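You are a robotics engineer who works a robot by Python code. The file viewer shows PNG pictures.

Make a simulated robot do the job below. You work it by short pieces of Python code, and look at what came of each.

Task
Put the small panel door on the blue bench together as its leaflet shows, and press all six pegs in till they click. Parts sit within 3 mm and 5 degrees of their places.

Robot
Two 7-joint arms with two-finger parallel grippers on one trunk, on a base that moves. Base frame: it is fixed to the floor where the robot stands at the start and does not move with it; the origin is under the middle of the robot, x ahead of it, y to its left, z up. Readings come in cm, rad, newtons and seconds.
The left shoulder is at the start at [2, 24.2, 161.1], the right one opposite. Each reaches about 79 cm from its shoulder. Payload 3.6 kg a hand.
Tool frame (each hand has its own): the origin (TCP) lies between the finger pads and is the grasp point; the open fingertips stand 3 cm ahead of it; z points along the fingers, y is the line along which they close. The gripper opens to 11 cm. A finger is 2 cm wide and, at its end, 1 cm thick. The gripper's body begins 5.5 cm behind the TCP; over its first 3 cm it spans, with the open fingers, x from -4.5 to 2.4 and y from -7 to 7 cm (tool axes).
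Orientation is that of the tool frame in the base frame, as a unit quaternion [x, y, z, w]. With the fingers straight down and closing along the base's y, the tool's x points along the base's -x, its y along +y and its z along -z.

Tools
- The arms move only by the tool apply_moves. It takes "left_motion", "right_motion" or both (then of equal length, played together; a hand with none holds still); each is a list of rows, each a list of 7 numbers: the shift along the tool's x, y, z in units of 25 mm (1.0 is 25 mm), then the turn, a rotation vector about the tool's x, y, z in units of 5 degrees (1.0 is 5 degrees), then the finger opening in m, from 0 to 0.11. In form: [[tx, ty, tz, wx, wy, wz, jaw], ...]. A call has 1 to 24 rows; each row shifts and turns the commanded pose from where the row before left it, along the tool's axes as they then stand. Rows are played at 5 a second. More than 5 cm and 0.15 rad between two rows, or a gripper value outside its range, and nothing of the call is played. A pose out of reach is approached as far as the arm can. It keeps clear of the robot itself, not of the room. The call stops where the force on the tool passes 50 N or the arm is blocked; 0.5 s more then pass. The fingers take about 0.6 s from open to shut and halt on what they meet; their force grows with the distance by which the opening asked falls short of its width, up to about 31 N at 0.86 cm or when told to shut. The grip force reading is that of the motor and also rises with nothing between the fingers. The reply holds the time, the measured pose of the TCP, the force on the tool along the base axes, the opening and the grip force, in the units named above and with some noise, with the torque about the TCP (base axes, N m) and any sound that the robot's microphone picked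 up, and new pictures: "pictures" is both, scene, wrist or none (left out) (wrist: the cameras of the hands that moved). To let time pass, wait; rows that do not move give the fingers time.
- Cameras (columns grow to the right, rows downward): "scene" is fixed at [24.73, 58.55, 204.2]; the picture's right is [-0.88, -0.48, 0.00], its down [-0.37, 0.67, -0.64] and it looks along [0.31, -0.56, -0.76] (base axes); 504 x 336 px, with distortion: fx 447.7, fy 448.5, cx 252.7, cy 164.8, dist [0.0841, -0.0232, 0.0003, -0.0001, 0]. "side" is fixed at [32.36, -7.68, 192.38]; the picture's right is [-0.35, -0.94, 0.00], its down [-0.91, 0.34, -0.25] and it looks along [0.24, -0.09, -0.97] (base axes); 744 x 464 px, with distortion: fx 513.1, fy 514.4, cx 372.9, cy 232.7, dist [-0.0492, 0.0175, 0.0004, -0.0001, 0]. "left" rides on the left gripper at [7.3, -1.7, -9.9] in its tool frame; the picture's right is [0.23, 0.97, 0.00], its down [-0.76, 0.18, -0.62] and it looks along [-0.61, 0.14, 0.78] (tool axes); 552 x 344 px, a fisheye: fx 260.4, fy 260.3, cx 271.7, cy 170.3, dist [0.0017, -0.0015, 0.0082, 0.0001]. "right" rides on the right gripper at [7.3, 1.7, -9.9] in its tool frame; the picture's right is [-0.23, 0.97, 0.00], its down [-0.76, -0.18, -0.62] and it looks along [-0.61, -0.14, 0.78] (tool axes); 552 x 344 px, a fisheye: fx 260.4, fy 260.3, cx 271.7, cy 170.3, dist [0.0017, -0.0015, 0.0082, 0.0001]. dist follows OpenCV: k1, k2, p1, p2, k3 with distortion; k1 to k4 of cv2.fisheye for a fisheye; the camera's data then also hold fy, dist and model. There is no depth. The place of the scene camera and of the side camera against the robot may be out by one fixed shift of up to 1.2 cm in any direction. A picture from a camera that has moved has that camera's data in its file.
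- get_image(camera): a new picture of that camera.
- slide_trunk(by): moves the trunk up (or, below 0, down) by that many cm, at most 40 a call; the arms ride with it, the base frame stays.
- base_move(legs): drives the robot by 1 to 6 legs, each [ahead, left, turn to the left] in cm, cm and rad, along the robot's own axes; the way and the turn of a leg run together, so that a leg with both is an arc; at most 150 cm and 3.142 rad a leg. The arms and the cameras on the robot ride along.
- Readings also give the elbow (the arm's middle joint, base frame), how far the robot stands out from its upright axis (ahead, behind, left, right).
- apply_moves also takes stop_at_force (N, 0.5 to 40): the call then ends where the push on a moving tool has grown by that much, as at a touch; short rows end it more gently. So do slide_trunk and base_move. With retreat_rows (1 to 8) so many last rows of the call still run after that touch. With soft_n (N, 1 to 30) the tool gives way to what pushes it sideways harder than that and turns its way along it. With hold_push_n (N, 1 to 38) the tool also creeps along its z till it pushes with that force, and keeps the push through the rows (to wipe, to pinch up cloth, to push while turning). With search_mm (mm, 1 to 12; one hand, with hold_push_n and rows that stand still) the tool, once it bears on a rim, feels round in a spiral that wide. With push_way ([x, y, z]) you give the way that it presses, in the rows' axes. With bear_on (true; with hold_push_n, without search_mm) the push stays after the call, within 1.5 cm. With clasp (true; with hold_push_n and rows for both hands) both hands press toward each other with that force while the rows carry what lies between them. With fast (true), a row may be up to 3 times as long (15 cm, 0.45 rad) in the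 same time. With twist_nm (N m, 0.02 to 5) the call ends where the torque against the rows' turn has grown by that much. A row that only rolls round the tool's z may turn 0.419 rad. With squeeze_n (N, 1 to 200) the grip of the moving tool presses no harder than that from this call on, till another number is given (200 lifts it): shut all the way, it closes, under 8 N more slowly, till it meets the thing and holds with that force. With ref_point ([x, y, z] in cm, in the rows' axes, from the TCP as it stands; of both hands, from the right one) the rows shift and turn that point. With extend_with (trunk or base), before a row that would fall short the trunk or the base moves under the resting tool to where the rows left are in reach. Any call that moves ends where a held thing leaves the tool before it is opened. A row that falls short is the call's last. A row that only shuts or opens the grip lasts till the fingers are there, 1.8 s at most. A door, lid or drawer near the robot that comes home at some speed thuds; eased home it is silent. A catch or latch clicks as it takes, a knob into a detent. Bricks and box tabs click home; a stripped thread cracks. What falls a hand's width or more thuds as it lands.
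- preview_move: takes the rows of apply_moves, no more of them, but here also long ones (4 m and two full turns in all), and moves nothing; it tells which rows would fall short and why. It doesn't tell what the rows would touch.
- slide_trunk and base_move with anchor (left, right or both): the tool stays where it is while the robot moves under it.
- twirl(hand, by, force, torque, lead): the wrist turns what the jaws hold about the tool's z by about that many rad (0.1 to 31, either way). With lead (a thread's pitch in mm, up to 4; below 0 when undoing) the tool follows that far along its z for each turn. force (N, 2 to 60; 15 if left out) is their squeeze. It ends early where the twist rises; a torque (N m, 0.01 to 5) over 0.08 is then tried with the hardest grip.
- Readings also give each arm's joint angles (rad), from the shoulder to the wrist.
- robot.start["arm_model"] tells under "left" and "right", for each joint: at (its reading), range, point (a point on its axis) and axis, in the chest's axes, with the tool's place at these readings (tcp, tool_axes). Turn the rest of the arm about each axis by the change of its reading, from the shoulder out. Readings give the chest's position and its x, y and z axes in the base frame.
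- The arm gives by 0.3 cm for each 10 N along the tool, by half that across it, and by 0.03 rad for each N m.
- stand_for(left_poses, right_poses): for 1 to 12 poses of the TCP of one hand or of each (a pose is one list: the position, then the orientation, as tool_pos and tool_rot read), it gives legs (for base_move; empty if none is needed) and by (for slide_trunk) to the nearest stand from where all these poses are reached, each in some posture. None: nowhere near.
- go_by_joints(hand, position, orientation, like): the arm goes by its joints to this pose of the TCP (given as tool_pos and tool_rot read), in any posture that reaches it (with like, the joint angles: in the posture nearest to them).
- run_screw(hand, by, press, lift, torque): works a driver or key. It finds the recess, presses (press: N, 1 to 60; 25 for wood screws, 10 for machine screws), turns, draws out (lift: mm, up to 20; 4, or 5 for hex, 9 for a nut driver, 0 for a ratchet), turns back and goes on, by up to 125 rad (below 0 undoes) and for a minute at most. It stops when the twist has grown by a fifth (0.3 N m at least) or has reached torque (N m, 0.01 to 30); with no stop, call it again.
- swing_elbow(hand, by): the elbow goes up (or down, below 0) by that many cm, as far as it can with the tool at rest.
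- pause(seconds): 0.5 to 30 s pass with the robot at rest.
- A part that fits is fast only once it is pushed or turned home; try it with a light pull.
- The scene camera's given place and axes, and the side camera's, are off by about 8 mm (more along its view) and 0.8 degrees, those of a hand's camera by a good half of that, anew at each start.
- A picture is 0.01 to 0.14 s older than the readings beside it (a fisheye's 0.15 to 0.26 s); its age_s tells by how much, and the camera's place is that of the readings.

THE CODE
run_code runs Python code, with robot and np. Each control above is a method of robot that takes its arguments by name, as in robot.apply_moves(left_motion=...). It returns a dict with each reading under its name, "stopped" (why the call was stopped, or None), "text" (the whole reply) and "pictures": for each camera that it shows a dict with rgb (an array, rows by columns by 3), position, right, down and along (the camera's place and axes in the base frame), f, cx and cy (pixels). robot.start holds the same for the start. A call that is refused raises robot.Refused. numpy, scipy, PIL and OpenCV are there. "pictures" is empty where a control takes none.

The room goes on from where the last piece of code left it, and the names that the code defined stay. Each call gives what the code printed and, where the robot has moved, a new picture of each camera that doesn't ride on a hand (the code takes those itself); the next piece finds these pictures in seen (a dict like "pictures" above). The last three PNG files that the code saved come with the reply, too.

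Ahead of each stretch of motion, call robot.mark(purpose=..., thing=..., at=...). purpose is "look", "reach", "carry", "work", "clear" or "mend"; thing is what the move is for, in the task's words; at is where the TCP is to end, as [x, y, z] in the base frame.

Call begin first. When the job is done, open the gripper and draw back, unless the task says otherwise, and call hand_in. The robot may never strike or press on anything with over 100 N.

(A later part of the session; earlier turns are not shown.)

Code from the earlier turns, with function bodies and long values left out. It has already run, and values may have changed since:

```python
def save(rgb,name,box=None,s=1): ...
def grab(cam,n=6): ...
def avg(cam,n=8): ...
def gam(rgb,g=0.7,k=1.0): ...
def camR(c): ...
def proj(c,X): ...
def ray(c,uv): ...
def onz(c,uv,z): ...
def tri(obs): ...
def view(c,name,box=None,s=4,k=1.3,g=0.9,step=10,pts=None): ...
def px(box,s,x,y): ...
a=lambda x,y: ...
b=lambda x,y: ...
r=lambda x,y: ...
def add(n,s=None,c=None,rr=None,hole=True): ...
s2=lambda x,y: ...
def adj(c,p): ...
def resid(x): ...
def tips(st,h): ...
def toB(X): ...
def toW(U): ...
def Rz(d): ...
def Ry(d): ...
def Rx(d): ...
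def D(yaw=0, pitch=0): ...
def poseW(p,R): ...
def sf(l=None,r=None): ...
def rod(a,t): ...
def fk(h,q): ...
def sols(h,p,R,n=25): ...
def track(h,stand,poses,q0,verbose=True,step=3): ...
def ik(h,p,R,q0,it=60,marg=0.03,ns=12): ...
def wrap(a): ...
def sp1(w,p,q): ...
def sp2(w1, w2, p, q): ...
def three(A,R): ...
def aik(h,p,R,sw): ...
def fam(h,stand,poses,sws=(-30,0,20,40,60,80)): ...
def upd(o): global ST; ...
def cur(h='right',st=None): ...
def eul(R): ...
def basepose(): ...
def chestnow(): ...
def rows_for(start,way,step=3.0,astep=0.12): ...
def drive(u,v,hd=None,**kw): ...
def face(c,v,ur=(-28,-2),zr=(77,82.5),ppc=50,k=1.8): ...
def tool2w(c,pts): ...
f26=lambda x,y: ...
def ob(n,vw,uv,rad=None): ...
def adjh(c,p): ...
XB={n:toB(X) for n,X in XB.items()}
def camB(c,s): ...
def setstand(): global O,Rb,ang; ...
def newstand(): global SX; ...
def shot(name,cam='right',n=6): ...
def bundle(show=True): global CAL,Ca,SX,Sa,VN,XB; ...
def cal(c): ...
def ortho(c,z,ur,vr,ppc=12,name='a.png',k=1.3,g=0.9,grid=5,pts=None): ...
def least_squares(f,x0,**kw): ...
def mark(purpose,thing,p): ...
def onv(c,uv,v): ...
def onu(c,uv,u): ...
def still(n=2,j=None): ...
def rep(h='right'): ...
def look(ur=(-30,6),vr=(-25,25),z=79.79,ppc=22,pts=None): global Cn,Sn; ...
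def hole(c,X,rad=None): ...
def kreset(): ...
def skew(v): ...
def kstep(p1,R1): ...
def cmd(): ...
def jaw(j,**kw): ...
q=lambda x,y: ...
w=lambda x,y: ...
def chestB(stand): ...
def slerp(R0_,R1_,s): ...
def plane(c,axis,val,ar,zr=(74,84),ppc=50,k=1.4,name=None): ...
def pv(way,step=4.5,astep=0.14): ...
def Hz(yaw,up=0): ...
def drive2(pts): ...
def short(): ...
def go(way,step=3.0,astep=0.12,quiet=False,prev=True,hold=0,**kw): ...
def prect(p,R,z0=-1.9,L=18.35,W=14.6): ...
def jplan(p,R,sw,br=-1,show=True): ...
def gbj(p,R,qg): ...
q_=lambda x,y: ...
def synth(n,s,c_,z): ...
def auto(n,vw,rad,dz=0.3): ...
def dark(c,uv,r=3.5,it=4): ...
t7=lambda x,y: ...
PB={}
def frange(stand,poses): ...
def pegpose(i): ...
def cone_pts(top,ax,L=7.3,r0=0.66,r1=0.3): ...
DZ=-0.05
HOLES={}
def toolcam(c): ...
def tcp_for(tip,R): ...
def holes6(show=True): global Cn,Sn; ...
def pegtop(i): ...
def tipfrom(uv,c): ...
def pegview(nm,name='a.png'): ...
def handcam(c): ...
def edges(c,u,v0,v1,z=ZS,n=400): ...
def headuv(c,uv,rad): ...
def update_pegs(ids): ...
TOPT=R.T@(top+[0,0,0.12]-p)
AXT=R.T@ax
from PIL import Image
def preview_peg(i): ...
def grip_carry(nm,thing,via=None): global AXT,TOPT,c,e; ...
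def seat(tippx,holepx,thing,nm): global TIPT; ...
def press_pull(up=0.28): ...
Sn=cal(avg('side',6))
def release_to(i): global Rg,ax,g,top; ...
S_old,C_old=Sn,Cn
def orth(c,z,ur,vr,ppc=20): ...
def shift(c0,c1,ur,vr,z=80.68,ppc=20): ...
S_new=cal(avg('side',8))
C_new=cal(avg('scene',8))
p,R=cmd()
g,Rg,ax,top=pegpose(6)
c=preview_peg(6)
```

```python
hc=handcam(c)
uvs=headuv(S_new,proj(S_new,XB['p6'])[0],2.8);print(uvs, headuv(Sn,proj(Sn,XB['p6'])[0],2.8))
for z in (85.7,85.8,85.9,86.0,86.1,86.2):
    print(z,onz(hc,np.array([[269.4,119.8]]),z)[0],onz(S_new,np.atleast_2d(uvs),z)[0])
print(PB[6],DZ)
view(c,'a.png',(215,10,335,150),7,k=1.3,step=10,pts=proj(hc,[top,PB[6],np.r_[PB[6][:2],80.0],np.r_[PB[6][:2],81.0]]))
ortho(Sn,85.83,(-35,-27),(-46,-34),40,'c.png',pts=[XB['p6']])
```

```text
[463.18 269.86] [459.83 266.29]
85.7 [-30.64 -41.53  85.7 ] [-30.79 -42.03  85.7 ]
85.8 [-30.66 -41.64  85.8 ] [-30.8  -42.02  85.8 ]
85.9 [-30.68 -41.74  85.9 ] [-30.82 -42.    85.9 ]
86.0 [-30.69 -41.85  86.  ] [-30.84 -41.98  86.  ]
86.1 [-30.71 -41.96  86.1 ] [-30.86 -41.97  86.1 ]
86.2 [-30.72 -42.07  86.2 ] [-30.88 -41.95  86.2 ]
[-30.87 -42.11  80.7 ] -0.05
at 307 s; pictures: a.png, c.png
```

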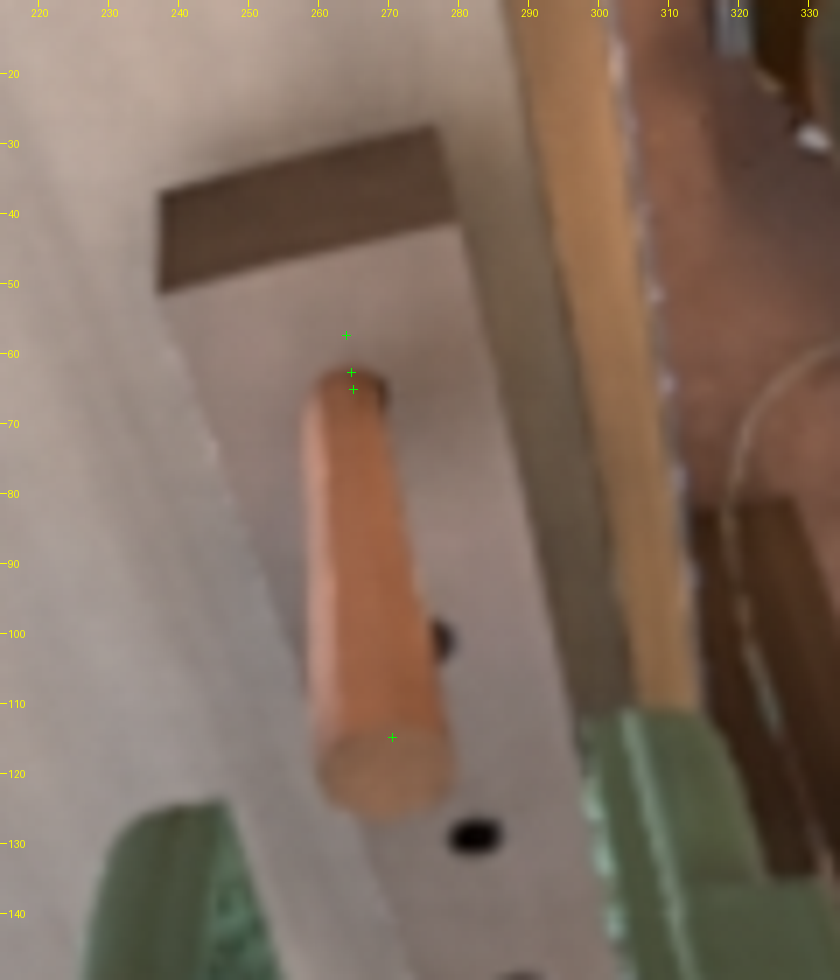

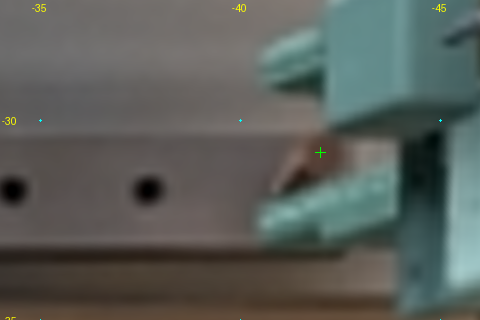

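```python
XB['p6']=np.array([-30.73,-41.89,86.02]);PB[6]=PB[6]+[0.08,0.12,0]
g,Rg,ax,top=pegpose(6);print(g,ax)
mark('reach','sixth peg',g)
grip_carry('NR','sixth peg')
```

```text
[-30.72 -42.36  86.98] [0.01 0.02 1.  ]
t 307.6 p [-30.73 -42.03  86.94] ypr [89.91 20.79  0.67] F [-0.67 -1.02 -0.7 ]  T [ 0.01 -0.03 -0.02] open 2.76 grip 0.0 | stopped: None {}
    q [-0.84  0.17  1.34  1.82  2.01 -2.05 -0.98] elbow [-58.5  -42.92 104.89] base [-75.25  -9.37  55.85] chest z 123.2
t 308.2 p [-30.78 -42.11  86.94] ypr [89.83 20.83  0.78] F [-1.41 -0.24 -0.1 ] mean [-0.26 -0.   -0.28] T [-0.01  0.06  0.  ] open 0.98 grip 30.9 | stopped: None {}
    q [-0.85  0.17  1.34  1.82  2.01 -2.06 -0.97] elbow [-59.1  -43.06 105.16] base [-75.25  -9.37  55.85] chest z 123.2
t 311.0 p [-20.61 -18.3   89.  ] ypr [90.12 21.83 -0.09] F [-0.24  0.34  0.1 ]  T [-0.01 -0.01  0.  ] open 0.98 grip 31.1 | stopped: None {}
    q [-0.6   0.58  0.85  2.06  1.77 -1.85 -0.3 ] elbow [-44.99 -40.91 103.11] base [-75.25  -9.37  55.85] chest z 123.16
at 311 s; pictures: scene, side, a.png
```

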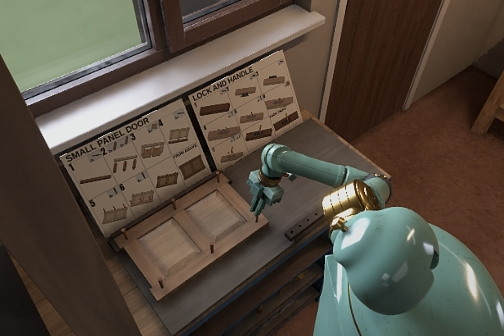

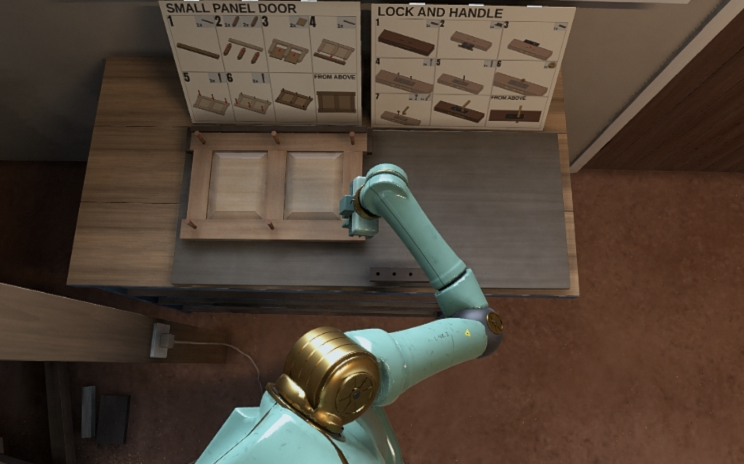

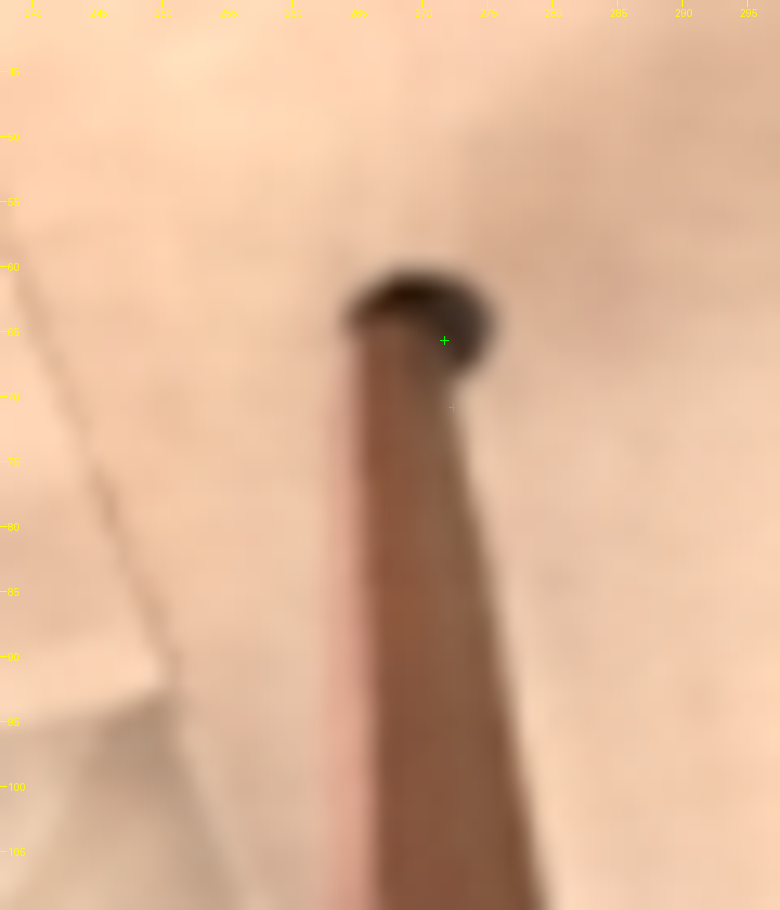

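```python
TOPT=TOPT-0.09*AXT;print(TOPT)
seat((267.4,66.2),(269.6,64.7),'sixth peg','NR')
```

```text
[ 0.02 -0.    1.03]
TIPT [2.8  0.13 7.24] hole [-21.02 -17.99  80.8 ] off [-0.13  0.24 -0.44] axis [0.02 0.04 1.  ]
t 312.7 p [-20.7  -18.13  88.17] ypr [90.17 21.91 -0.01] F [-0.22 -0.52 -0.2 ]  T [-0.05  0.04 -0.01] open 0.98 grip 31.3 | stopped: stopped in row 6 (right hand): the force on the tool changed by as much as was asked; the commanded pose now lies on the row's line, as far along as the tool got {'stopped in row 6 (right hand)': "the force on the tool changed by as much as was asked; the commanded pose now lies on the row's line, as far along as the tool got"}
    q [-0.58  0.56  0.83  2.04  1.75 -1.84 -0.32] elbow [-44.79 -40.95 102.33] base [-75.25  -9.37  55.85] chest z 123.16
at 313 s; pictures: scene, side, a.png
```

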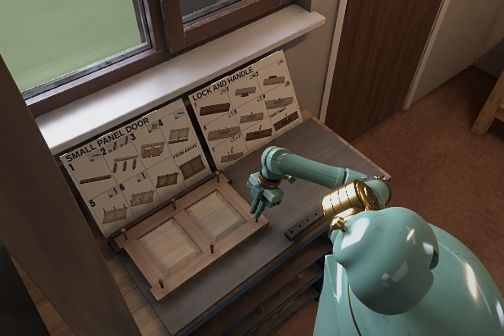

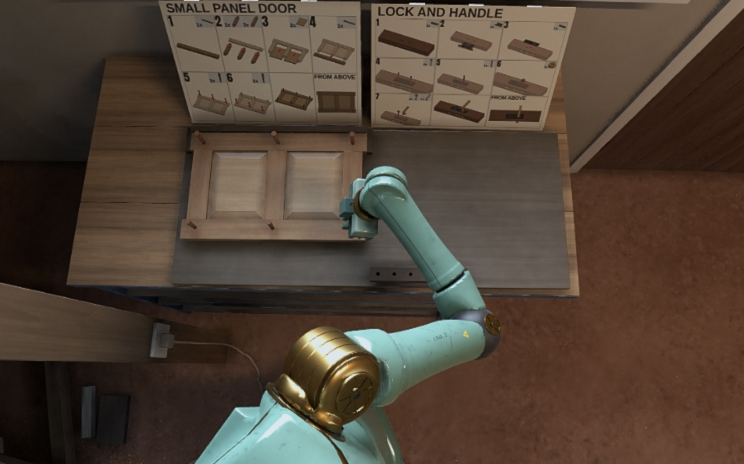

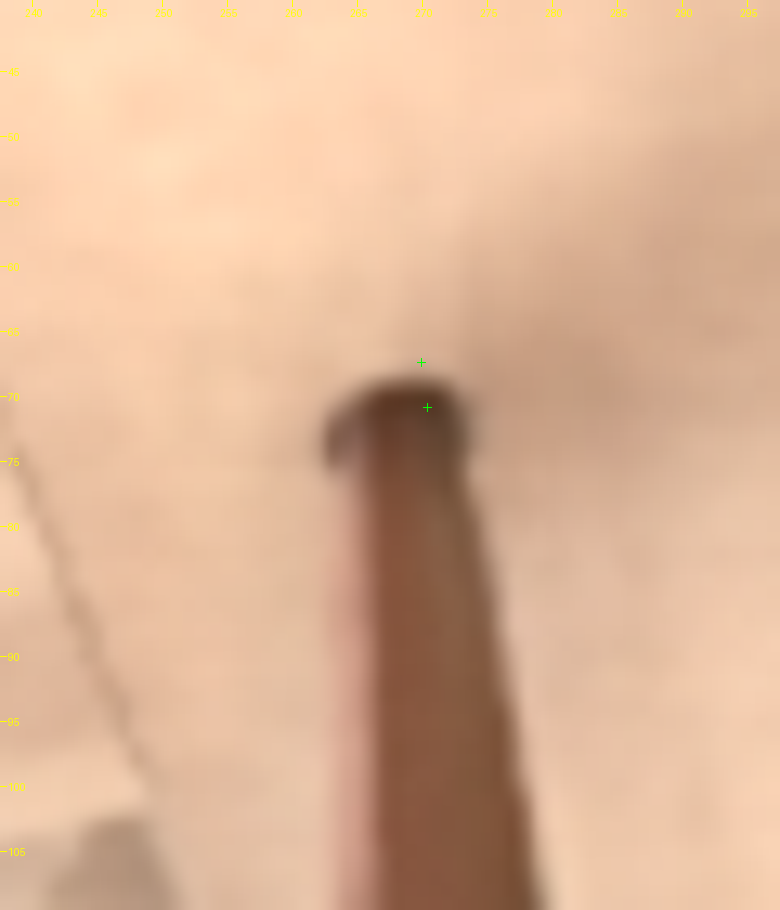

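```python
press_pull(0.25)
S_new=cal(avg('side',8));C_new=cal(avg('scene',8))
for nm,ur,vr in [('near left',(-24,-16),(15,23)),('far left',(-4,3),(15,23))]:
    print(nm,shift(S_old,S_new,ur,vr,ppc=40),shift(C_old,C_new,ur,vr,ppc=40))
print(cmd()[0])
```

```text
t 315.7 p [-20.82 -17.97  86.55] ypr [89.88 21.98  0.15] F [-1.87  0.66  3.  ]  T [0.   0.13 0.01] open 0.98 grip 30.8 | stopped: stopped in row 11 (right hand): the force on the tool changed by as much as was asked; the commanded pose now lies on the row's line, as far along as the tool got {'heard': 'snap', 'stopped in row 11 (right hand)': "the force on the tool changed by as much as was asked; the commanded pose now lies on the row's line, as far along as the tool got"}
    q [-0.56  0.55  0.8   2.01  1.71 -1.81 -0.36] elbow [-44.78 -40.28 101.65] base [-75.25  -9.37  55.85] chest z 123.28
t 316.6 p [-20.84 -18.11  86.81] ypr [90.07 21.86  0.18] F [-0.48  0.67 -4.2 ] mean [-0.85  0.45 -3.86] T [-0.04  0.03  0.  ] open 0.98 grip 30.8 | stopped: None {}
    q [-0.57  0.55  0.8   2.02  1.71 -1.81 -0.36] elbow [-45.21 -40.63 101.95] base [-75.25  -9.37  55.85] chest z 123.34
near left (np.float64(-0.02), np.float64(-0.05), 0.992) (np.float64(-0.02), np.float64(-0.05), 0.981)
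far left (np.float64(-0.0), np.float64(-0.0), 0.998) (np.float64(-0.0), np.float64(-0.0), 0.995)
[-20.82 -18.01  86.8 ]
at 317 s; pictures: scene, side
```

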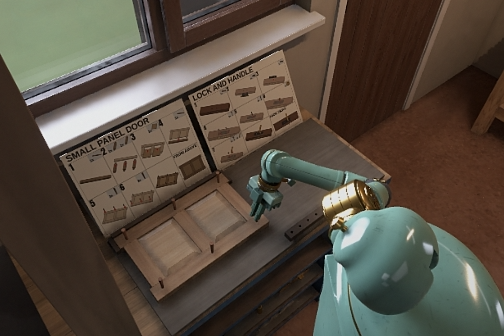

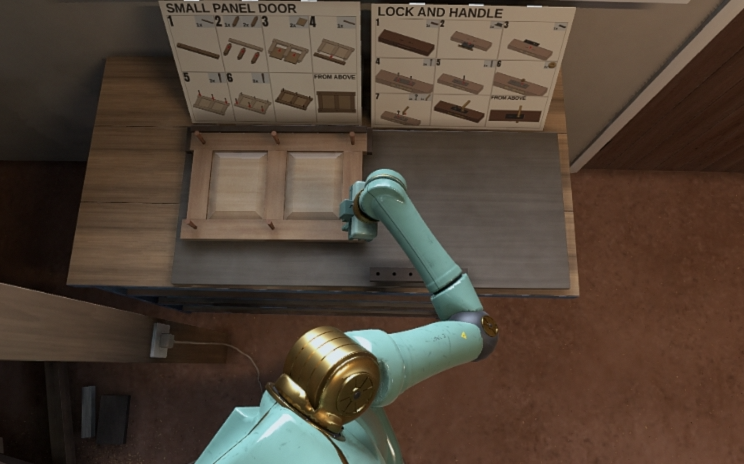

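```python
p,R=cmd()
end=np.array([-24,-36,102.])
mark('clear','sixth peg',end)
p1=p+[0,0.14,-0.17]
go([(p1,R,0)],step=0.3,hold=1)
S_new=cal(avg('side',8));C_new=cal(avg('scene',8))
sh=shift(S_old,S_new,(-24,-16),(15,23),ppc=40);print(sh,shift(C_old,C_new,(-24,-16),(15,23),ppc=40))
if abs(sh[1]-0.08)<0.14:
    go([(p1,R,3.4)],hold=1,quiet=True)
    go([(p1+[0,0,2.6],R,3.4,1.3),(p1+[-0.3,-2,5.5],R,5),(end,R,8)],step=3.5,hold=1)
    S_new=cal(avg('side',10));C_new=cal(avg('scene',10))
    for nm,ur,vr in [('near left',(-24,-16),(15,23)),('far left',(-4,3),(15,23)),('far right',(-4,3),(-22,-15))]:
        print(nm,shift(S_old,S_new,ur,vr,ppc=40),shift(C_old,C_new,ur,vr,ppc=40))
    ortho(S_new,80.68,(-26,5),(-25,25),22,'a.png');ortho(C_new,80.68,(-26,5),(-25,25),22,'b.png')
    c=cal(shot('Rp'));Image.fromarray(np.clip(c['rgb'],0,255).astype(np.uint8)).resize((1104,688),Image.LANCZOS).save('c.png')
```

```text
t 317.1 p [-20.7  -18.05  86.72] ypr [90.09 21.8   0.08] F [-1.17 -0.57 -2.2 ]  T [-0.07  0.02  0.02] open 0.98 grip 31.2 | stopped: None {}
    q [-0.57  0.55  0.8   2.02  1.7  -1.81 -0.36] elbow [-45.26 -40.44 101.68] base [-75.25  -9.37  55.85] chest z 123.34
(np.float64(-0.02), np.float64(-0.05), 0.992) (np.float64(-0.02), np.float64(-0.05), 0.98)
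t 320.8 p [-23.94 -36.08 102.14] ypr [89.89 22.07  0.08] F [-0.87 -0.24  0.7 ]  T [ 0.04 -0.04 -0.02] open 7.97 grip 0.1 | stopped: None {}
    q [-0.99  0.47  1.54  1.99  2.45 -2.25 -0.4 ] elbow [-50.98 -47.22 110.94] base [-75.25  -9.37  55.85] chest z 123.38
near left (np.float64(-0.05), np.float64(-0.05), 0.991) (np.float64(-0.02), np.float64(-0.02), 0.984)
far left (np.float64(-0.0), np.float64(-0.0), 0.998) (np.float64(-0.0), np.float64(-0.0), 0.995)
far right (np.float64(-0.0), np.float64(-0.0), 0.996) (np.float64(-0.0), np.float64(-0.0), 0.995)
at 321 s; pictures: scene, side, a.png, b.png, c.png
```

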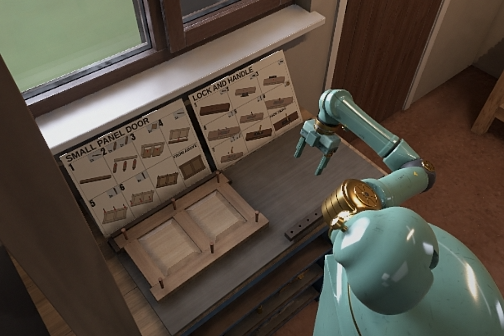

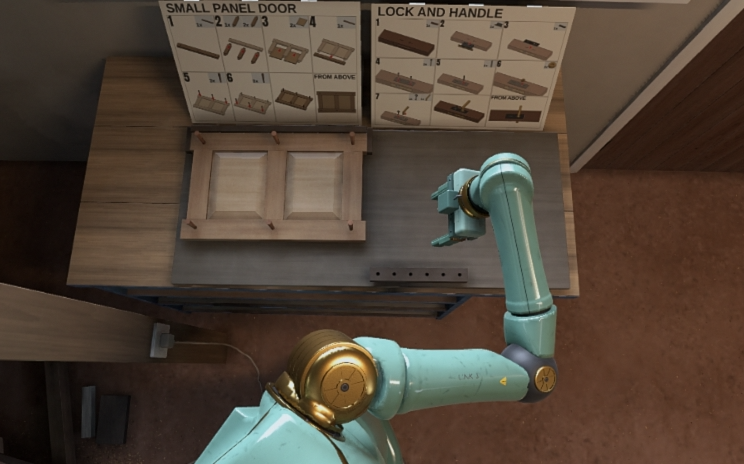

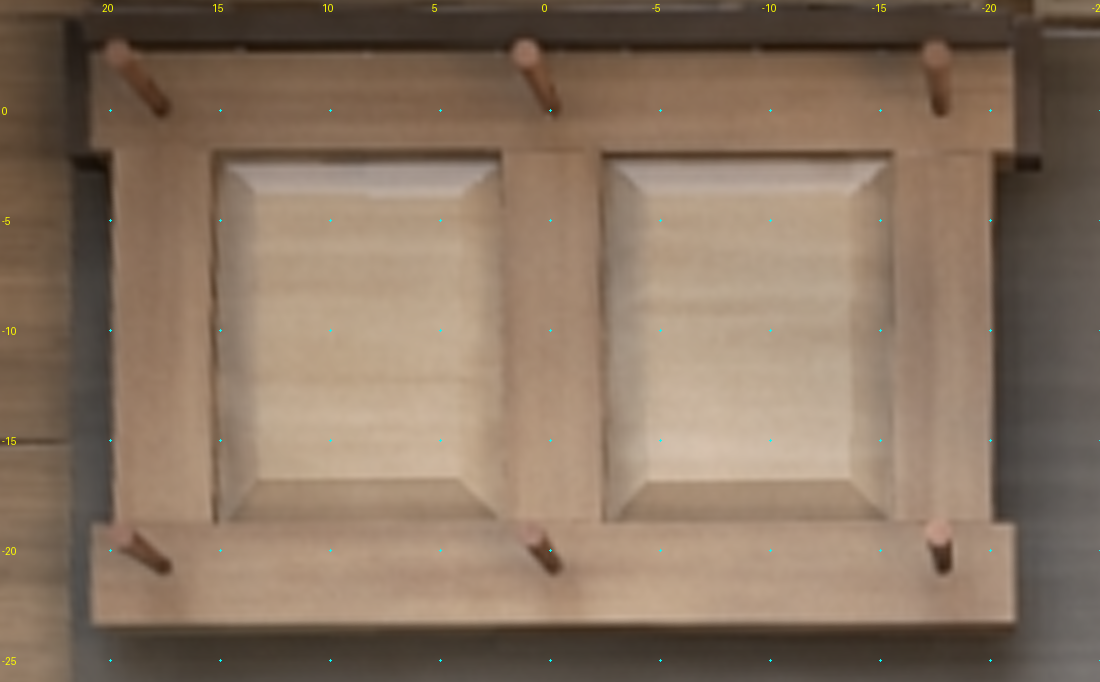

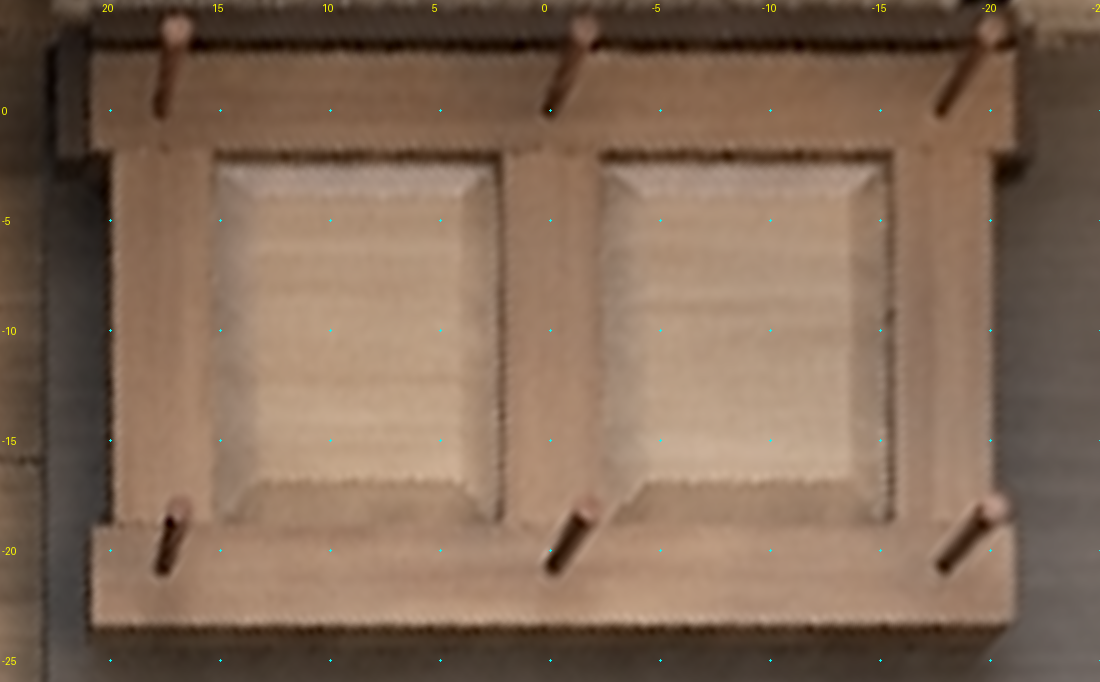

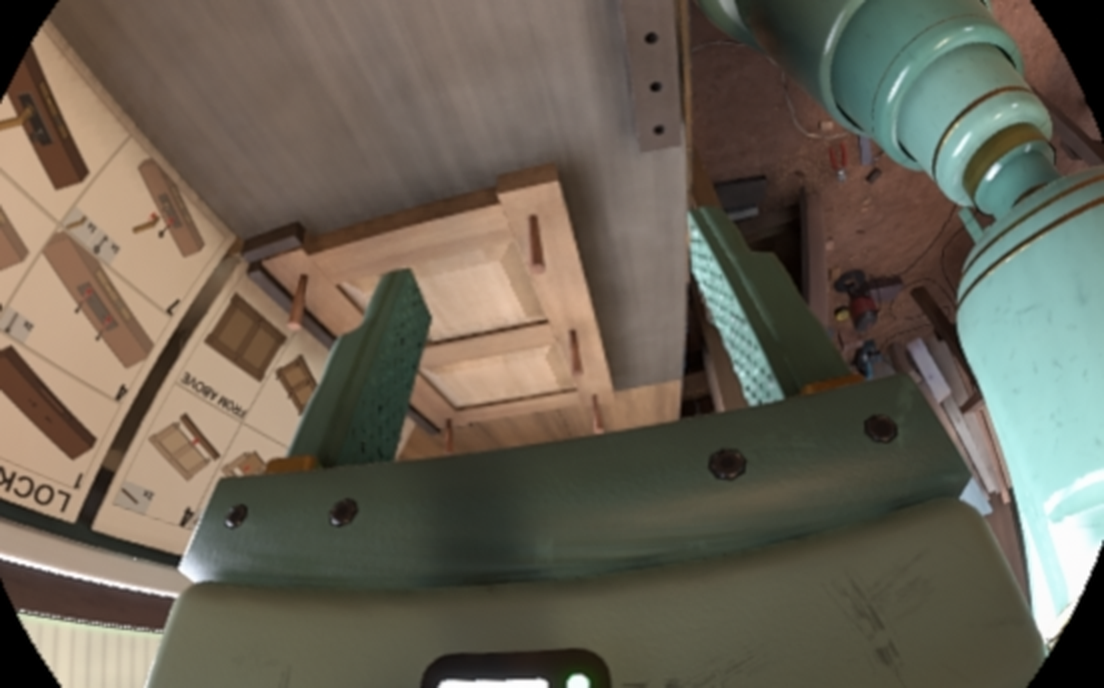

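```python
def o2p(c,x,y): return proj(c,np.array([5-y/22,25-x/22,80.68]))[0]
A_={'FL':((117,52),(177,30)),'FM':((526,53),(585,31)),'FR':((935,53),(991,31)),'NL':((123,533),(178,511)),'NM':((532,533),(587,510)),'NR':((938,533),(993,508))}
for nm,(a_,b_) in A_.items():
    X,res=tri([(S_new,o2p(S_new,*a_)),(C_new,o2p(C_new,*b_))])
    d=X[:2]-np.array(HOLES[nm]);print(nm,X,res,'lean deg',np.degrees(np.arctan(np.linalg.norm(d)/(X[2]-80.68))).round(1))
view(S_new,'a.png',(160,0,370,130),6,k=1.6,step=20)
view(C_new,'b.png',(50,90,280,310),5,k=1.4,step=20)
```

```text
FL [ 0.18 17.67 85.75] [array([0.1, 0.1]), array([-0.1, -0.1])] lean deg 1.0
FM [ 0.1  -0.09 85.82] [array([0.1, 0.2]), array([-0.1, -0.1])] lean deg 1.1
FR [  0.15 -17.82  85.74] [array([0. , 0.1]), array([-0.1, -0.1])] lean deg 0.8
NL [-20.57  17.57  85.33] [array([0.1, 0.1]), array([-0.1, -0.1])] lean deg 1.6
NM [-20.61  -0.27  85.49] [array([0.1, 0.1]), array([-0.1, -0.1])] lean deg 2.5
NR [-20.64 -17.93  85.67] [array([0., 0.]), array([-0., -0.])] lean deg 1.4
at 321 s; pictures: a.png, b.png
```

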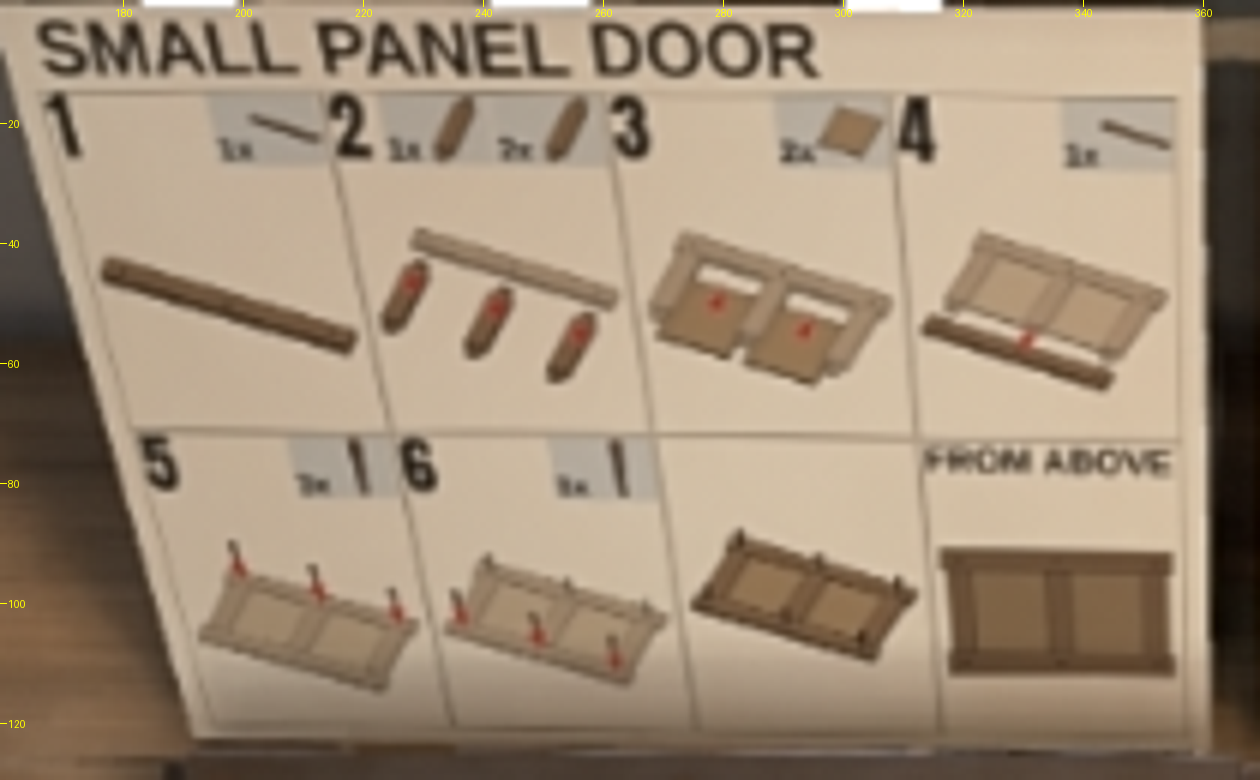

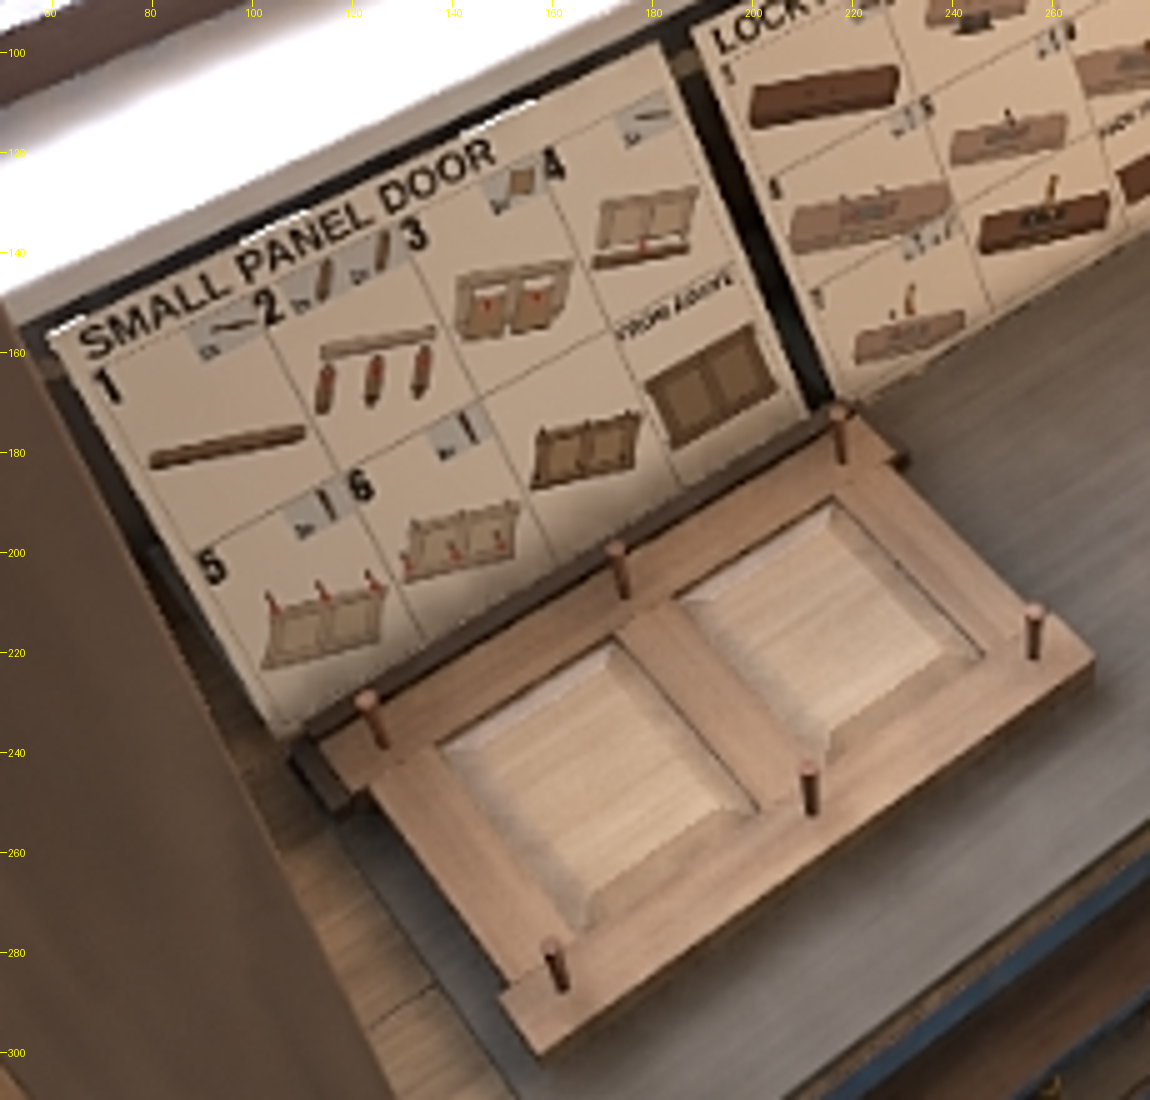

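```python
S_new=cal(avg('side',16));C_new=cal(avg('scene',16))
from scipy.ndimage import gaussian_filter1d as gf
from scipy.signal import find_peaks
from PIL import ImageDraw
ppc=50
W_=Image.new('RGB',(1400,900),'white');dr=ImageDraw.Draw(W_)
k=0
for nm,cm in (('side',S_new),('scene',C_new)):
    for ur in ((-9,-5),(-16,-12)):
        o=orth(cm,80.68,ur,(-23,23),ppc).mean(0);vs=np.arange(23,-23,-1/ppc)
        L=np.log(o.clip(1,None));d=np.linalg.norm(gf(L,3,axis=0,order=1),axis=1)
        pk,_=find_peaks(d,height=0.0035,distance=20)
        print(nm,ur,[(round(vs[i],2),round(float(d[i])*1000)) for i in pk])
        y=200+k*220-(o.sum(1)-200)*0.6
        dr.line([(i*1400/len(vs),float(yy)) for i,yy in enumerate(y)],fill=(0,0,0));k+=1
    for ur in ((-1.5,-0.6),(-22.8,-21.6)):
        o=orth(cm,80.68,ur,(-23,23),ppc).mean(0);vs=np.arange(23,-23,-1/ppc)
        d=np.linalg.norm(gf(o,3,axis=0,order=1),axis=1)
        i1=np.argmax(d*(vs>20.2)*(vs<21.5));i2=np.argmax(d*(vs<-20.2)*(vs>-21.5));print('  stile ends',nm,ur,round(vs[i1],2),round(vs[i2],2))
    for vr in ((6,11),(-11,-6)):
        o=orth(cm,80.68,(-25,4),vr,ppc).mean(1);us=np.arange(4,-25,-1/ppc)
        L=np.log(o.clip(1,None));d=np.linalg.norm(gf(L,3,axis=0,order=1),axis=1)
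        pk,_=find_peaks(d,height=0.005,distance=15)
        print('  u',nm,vr,[(round(us[i],2),round(float(d[i])*1000)) for i in pk])
W_.save('a.png')
ortho(S_new,80.68,(-20,0),(0,17),50,'b.png',grid=1)
```

```text
side (-9, -5) [(np.float64(22.84), 5), (np.float64(21.76), 37), (np.float64(20.82), 4), (np.float64(19.96), 94), (np.float64(19.52), 9), (np.float64(17.72), 5), (np.float64(16.76), 6), (np.float64(15.44), 66), (np.float64(14.16), 8), (np.float64(13.38), 8), (np.float64(4.1), 5), (np.float64(3.04), 7), (np.float64(2.32), 10), (np.float64(1.74), 4), (np.float64(-1.7), 5), (np.float64(-2.18), 38), (np.float64(-3.34), 5), (np.float64(-3.84), 7), (np.float64(-4.46), 5), (np.float64(-13.66), 9), (np.float64(-14.16), 7), (np.float64(-14.86), 8), (np.float64(-15.64), 24), (np.float64(-16.4), 4), (np.float64(-17.4), 7), (np.float64(-20.1), 114), (np.float64(-20.54), 28), (np.float64(-21.28), 11), (np.float64(-21.98), 4), (np.float64(-22.72), 4)]
side (-16, -12) [(np.float64(22.84), 6), (np.float64(21.84), 11), (np.float64(20.78), 4), (np.float64(20.3), 10), (np.float64(19.88), 73), (np.float64(19.44), 8), (np.float64(17.14), 5), (np.float64(16.6), 5), (np.float64(15.44), 45), (np.float64(14.4), 6), (np.float64(13.92), 6), (np.float64(13.36), 11), (np.float64(4.12), 5), (np.float64(3.06), 6), (np.float64(2.24), 8), (np.float64(1.48), 5), (np.float64(-2.3), 29), (np.float64(-3.12), 7), (np.float64(-3.88), 5), (np.float64(-4.38), 9), (np.float64(-13.68), 13), (np.float64(-14.58), 6), (np.float64(-15.04), 4), (np.float64(-15.6), 15), (np.float64(-16.1), 6), (np.float64(-16.9), 4), (np.float64(-17.46), 7), (np.float64(-19.66), 6), (np.float64(-20.16), 96), (np.float64(-20.62), 18), (np.float64(-21.42), 11), (np.float64(-22.06), 4), (np.float64(-22.56), 4)]
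  stile ends side (-1.5, -0.6) 20.88 -21.1
  stile ends side (-22.8, -21.6) 20.88 -21.1
  u side (6, 11) [(np.float64(3.48), 10), (np.float64(3.14), 96), (np.float64(2.74), 167), (np.float64(2.34), 10), (np.float64(1.42), 8), (np.float64(0.84), 7), (np.float64(0.34), 7), (np.float64(-0.6), 11), (np.float64(-1.42), 9), (np.float64(-1.78), 66), (np.float64(-2.36), 76), (np.float64(-3.42), 9), (np.float64(-3.88), 11), (np.float64(-12.46), 6), (np.float64(-16.74), 33), (np.float64(-17.04), 8), (np.float64(-17.86), 7), (np.float64(-18.64), 9), (np.float64(-19.46), 7), (np.float64(-23.4), 87), (np.float64(-24.28), 11), (np.float64(-24.86), 10)]
  u side (-11, -6) [(np.float64(2.76), 143), (np.float64(1.48), 10), (np.float64(-0.22), 5), (np.float64(-1.34), 5), (np.float64(-1.88), 106), (np.float64(-2.18), 95), (np.float64(-3.3), 9), (np.float64(-3.8), 8), (np.float64(-8.52), 5), (np.float64(-9.3), 7), (np.float64(-16.84), 37), (np.float64(-17.98), 8), (np.float64(-18.7), 19), (np.float64(-22.84), 7), (np.float64(-23.42), 99), (np.float64(-23.76), 45), (np.float64(-24.12), 23), (np.float64(-24.82), 13)]
scene (-9, -5) [(np.float64(22.82), 23), (np.float64(22.06), 6), (np.float64(21.14), 7), (np.float64(20.0), 160), (np.float64(19.46), 13), (np.float64(17.74), 6), (np.float64(16.7), 7), (np.float64(15.64), 5), (np.float64(14.72), 6), (np.float64(13.9), 5), (np.float64(4.06), 10), (np.float64(3.24), 6), (np.float64(2.4), 41), (np.float64(-0.82), 4), (np.float64(-1.88), 6), (np.float64(-2.36), 9), (np.float64(-3.04), 5), (np.float64(-3.62), 6), (np.float64(-13.64), 15), (np.float64(-15.26), 32), (np.float64(-15.66), 34), (np.float64(-16.22), 6), (np.float64(-17.44), 6), (np.float64(-18.72), 4), (np.float64(-19.56), 7), (np.float64(-20.12), 56), (np.float64(-20.62), 13), (np.float64(-22.22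), 4)]
scene (-16, -12) [(np.float64(22.86), 49), (np.float64(22.4), 6), (np.float64(21.92), 7), (np.float64(21.22), 6), (np.float64(19.94), 156), (np.float64(19.44), 14), (np.float64(17.14), 4), (np.float64(16.64), 4), (np.float64(16.02), 4), (np.float64(15.38), 5), (np.float64(13.96), 4), (np.float64(13.32), 9), (np.float64(4.04), 10), (np.float64(3.42), 6), (np.float64(2.38), 45), (np.float64(1.32), 5), (np.float64(-1.64), 4), (np.float64(-2.44), 5), (np.float64(-3.08), 4), (np.float64(-3.78), 4), (np.float64(-4.34), 5), (np.float64(-13.64), 14), (np.float64(-14.82), 4), (np.float64(-15.28), 49), (np.float64(-16.16), 12), (np.float64(-16.94), 4), (np.float64(-17.46), 9), (np.float64(-18.92), 4), (np.float64(-19.52), 5), (np.float64(-20.12), 56), (np.float64(-20.58), 12), (np.float64(-22.14), 4)]
  stile ends scene (-1.5, -0.6) 20.88 -21.08
  stile ends scene (-22.8, -21.6) 20.84 -21.1
  u scene (6, 11) [(np.float64(3.82), 8), (np.float64(2.86), 248), (np.float64(2.08), 8), (np.float64(0.8), 6), (np.float64(0.32), 5), (np.float64(-0.6), 10), (np.float64(-1.9), 88), (np.float64(-2.3), 93), (np.float64(-3.88), 10), (np.float64(-5.84), 5), (np.float64(-12.5), 5), (np.float64(-16.82), 23), (np.float64(-17.26), 5), (np.float64(-19.54), 7), (np.float64(-22.88), 6), (np.float64(-23.5), 137), (np.float64(-23.86), 45), (np.float64(-24.36), 17), (np.float64(-24.76), 13)]
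  u scene (-11, -6) [(np.float64(3.12), 161), (np.float64(2.82), 195), (np.float64(2.0), 5), (np.float64(-1.28), 8), (np.float64(-1.9), 87), (np.float64(-2.3), 94), (np.float64(-3.46), 5), (np.float64(-3.92), 6), (np.float64(-8.58), 6), (np.float64(-9.28), 6), (np.float64(-16.86), 26), (np.float64(-18.9), 9), (np.float64(-22.84), 10), (np.float64(-23.46), 131), (np.float64(-23.84), 40), (np.float64(-24.26), 13), (np.float64(-24.7), 14)]
at 321 s; pictures: a.png, b.png
```

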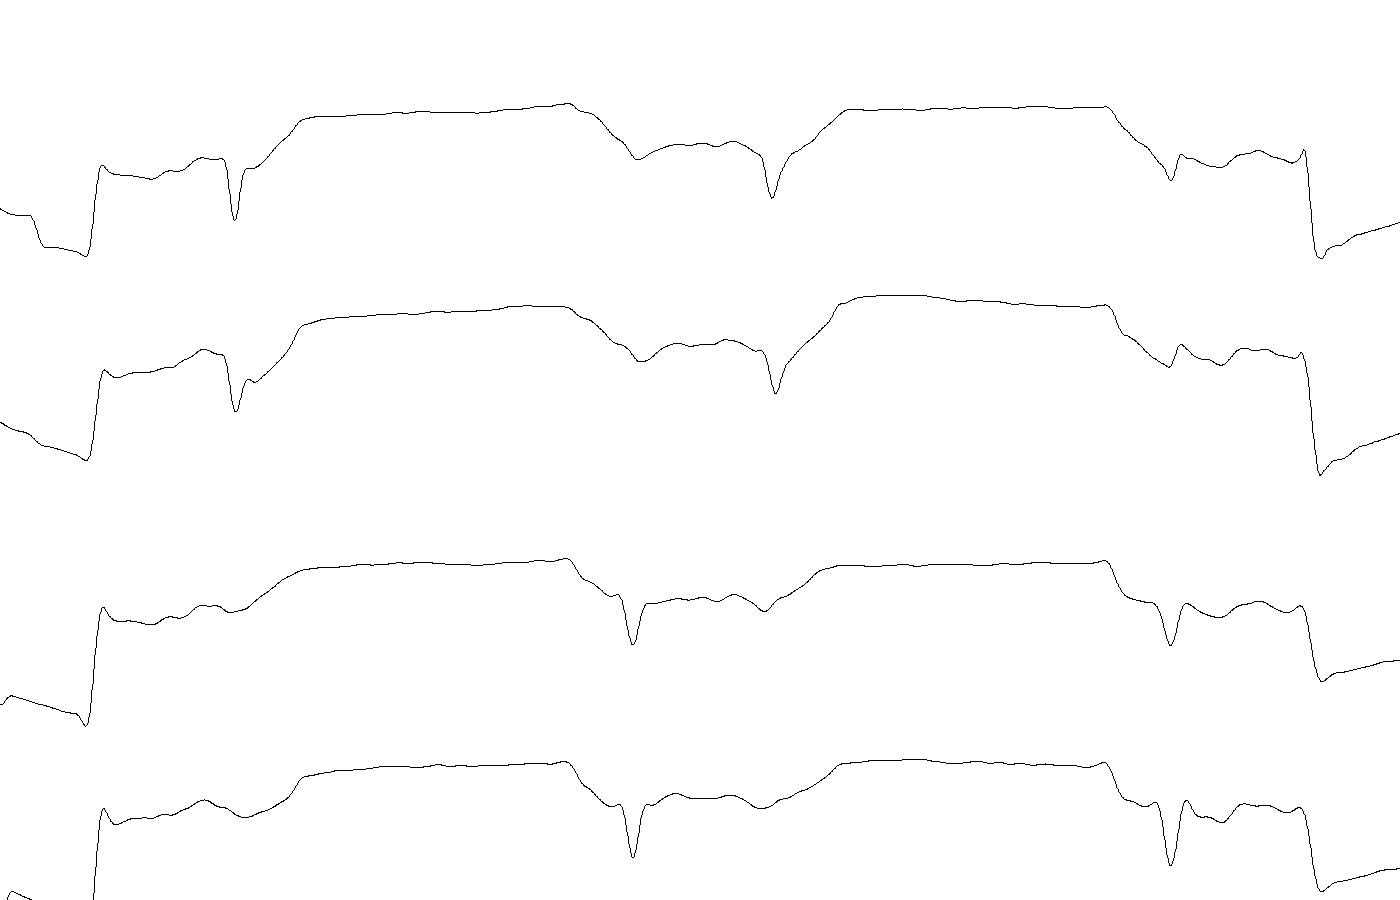

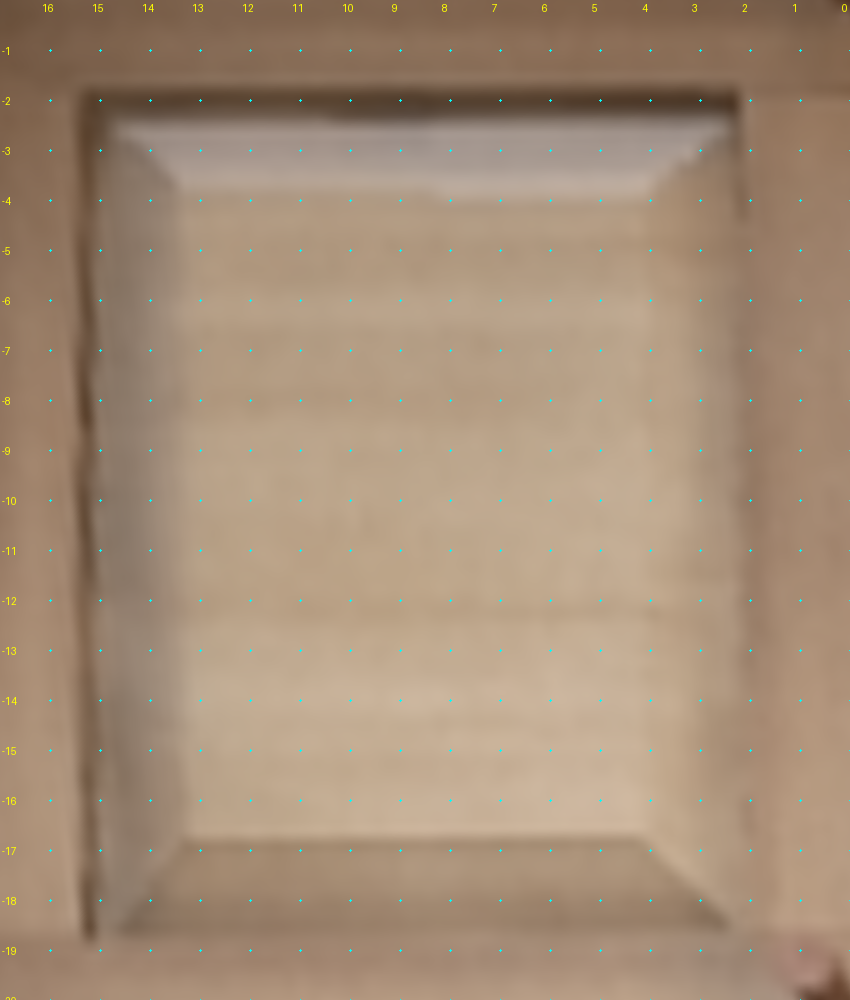

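Request:
hand_in()

```text
Handed in.
```

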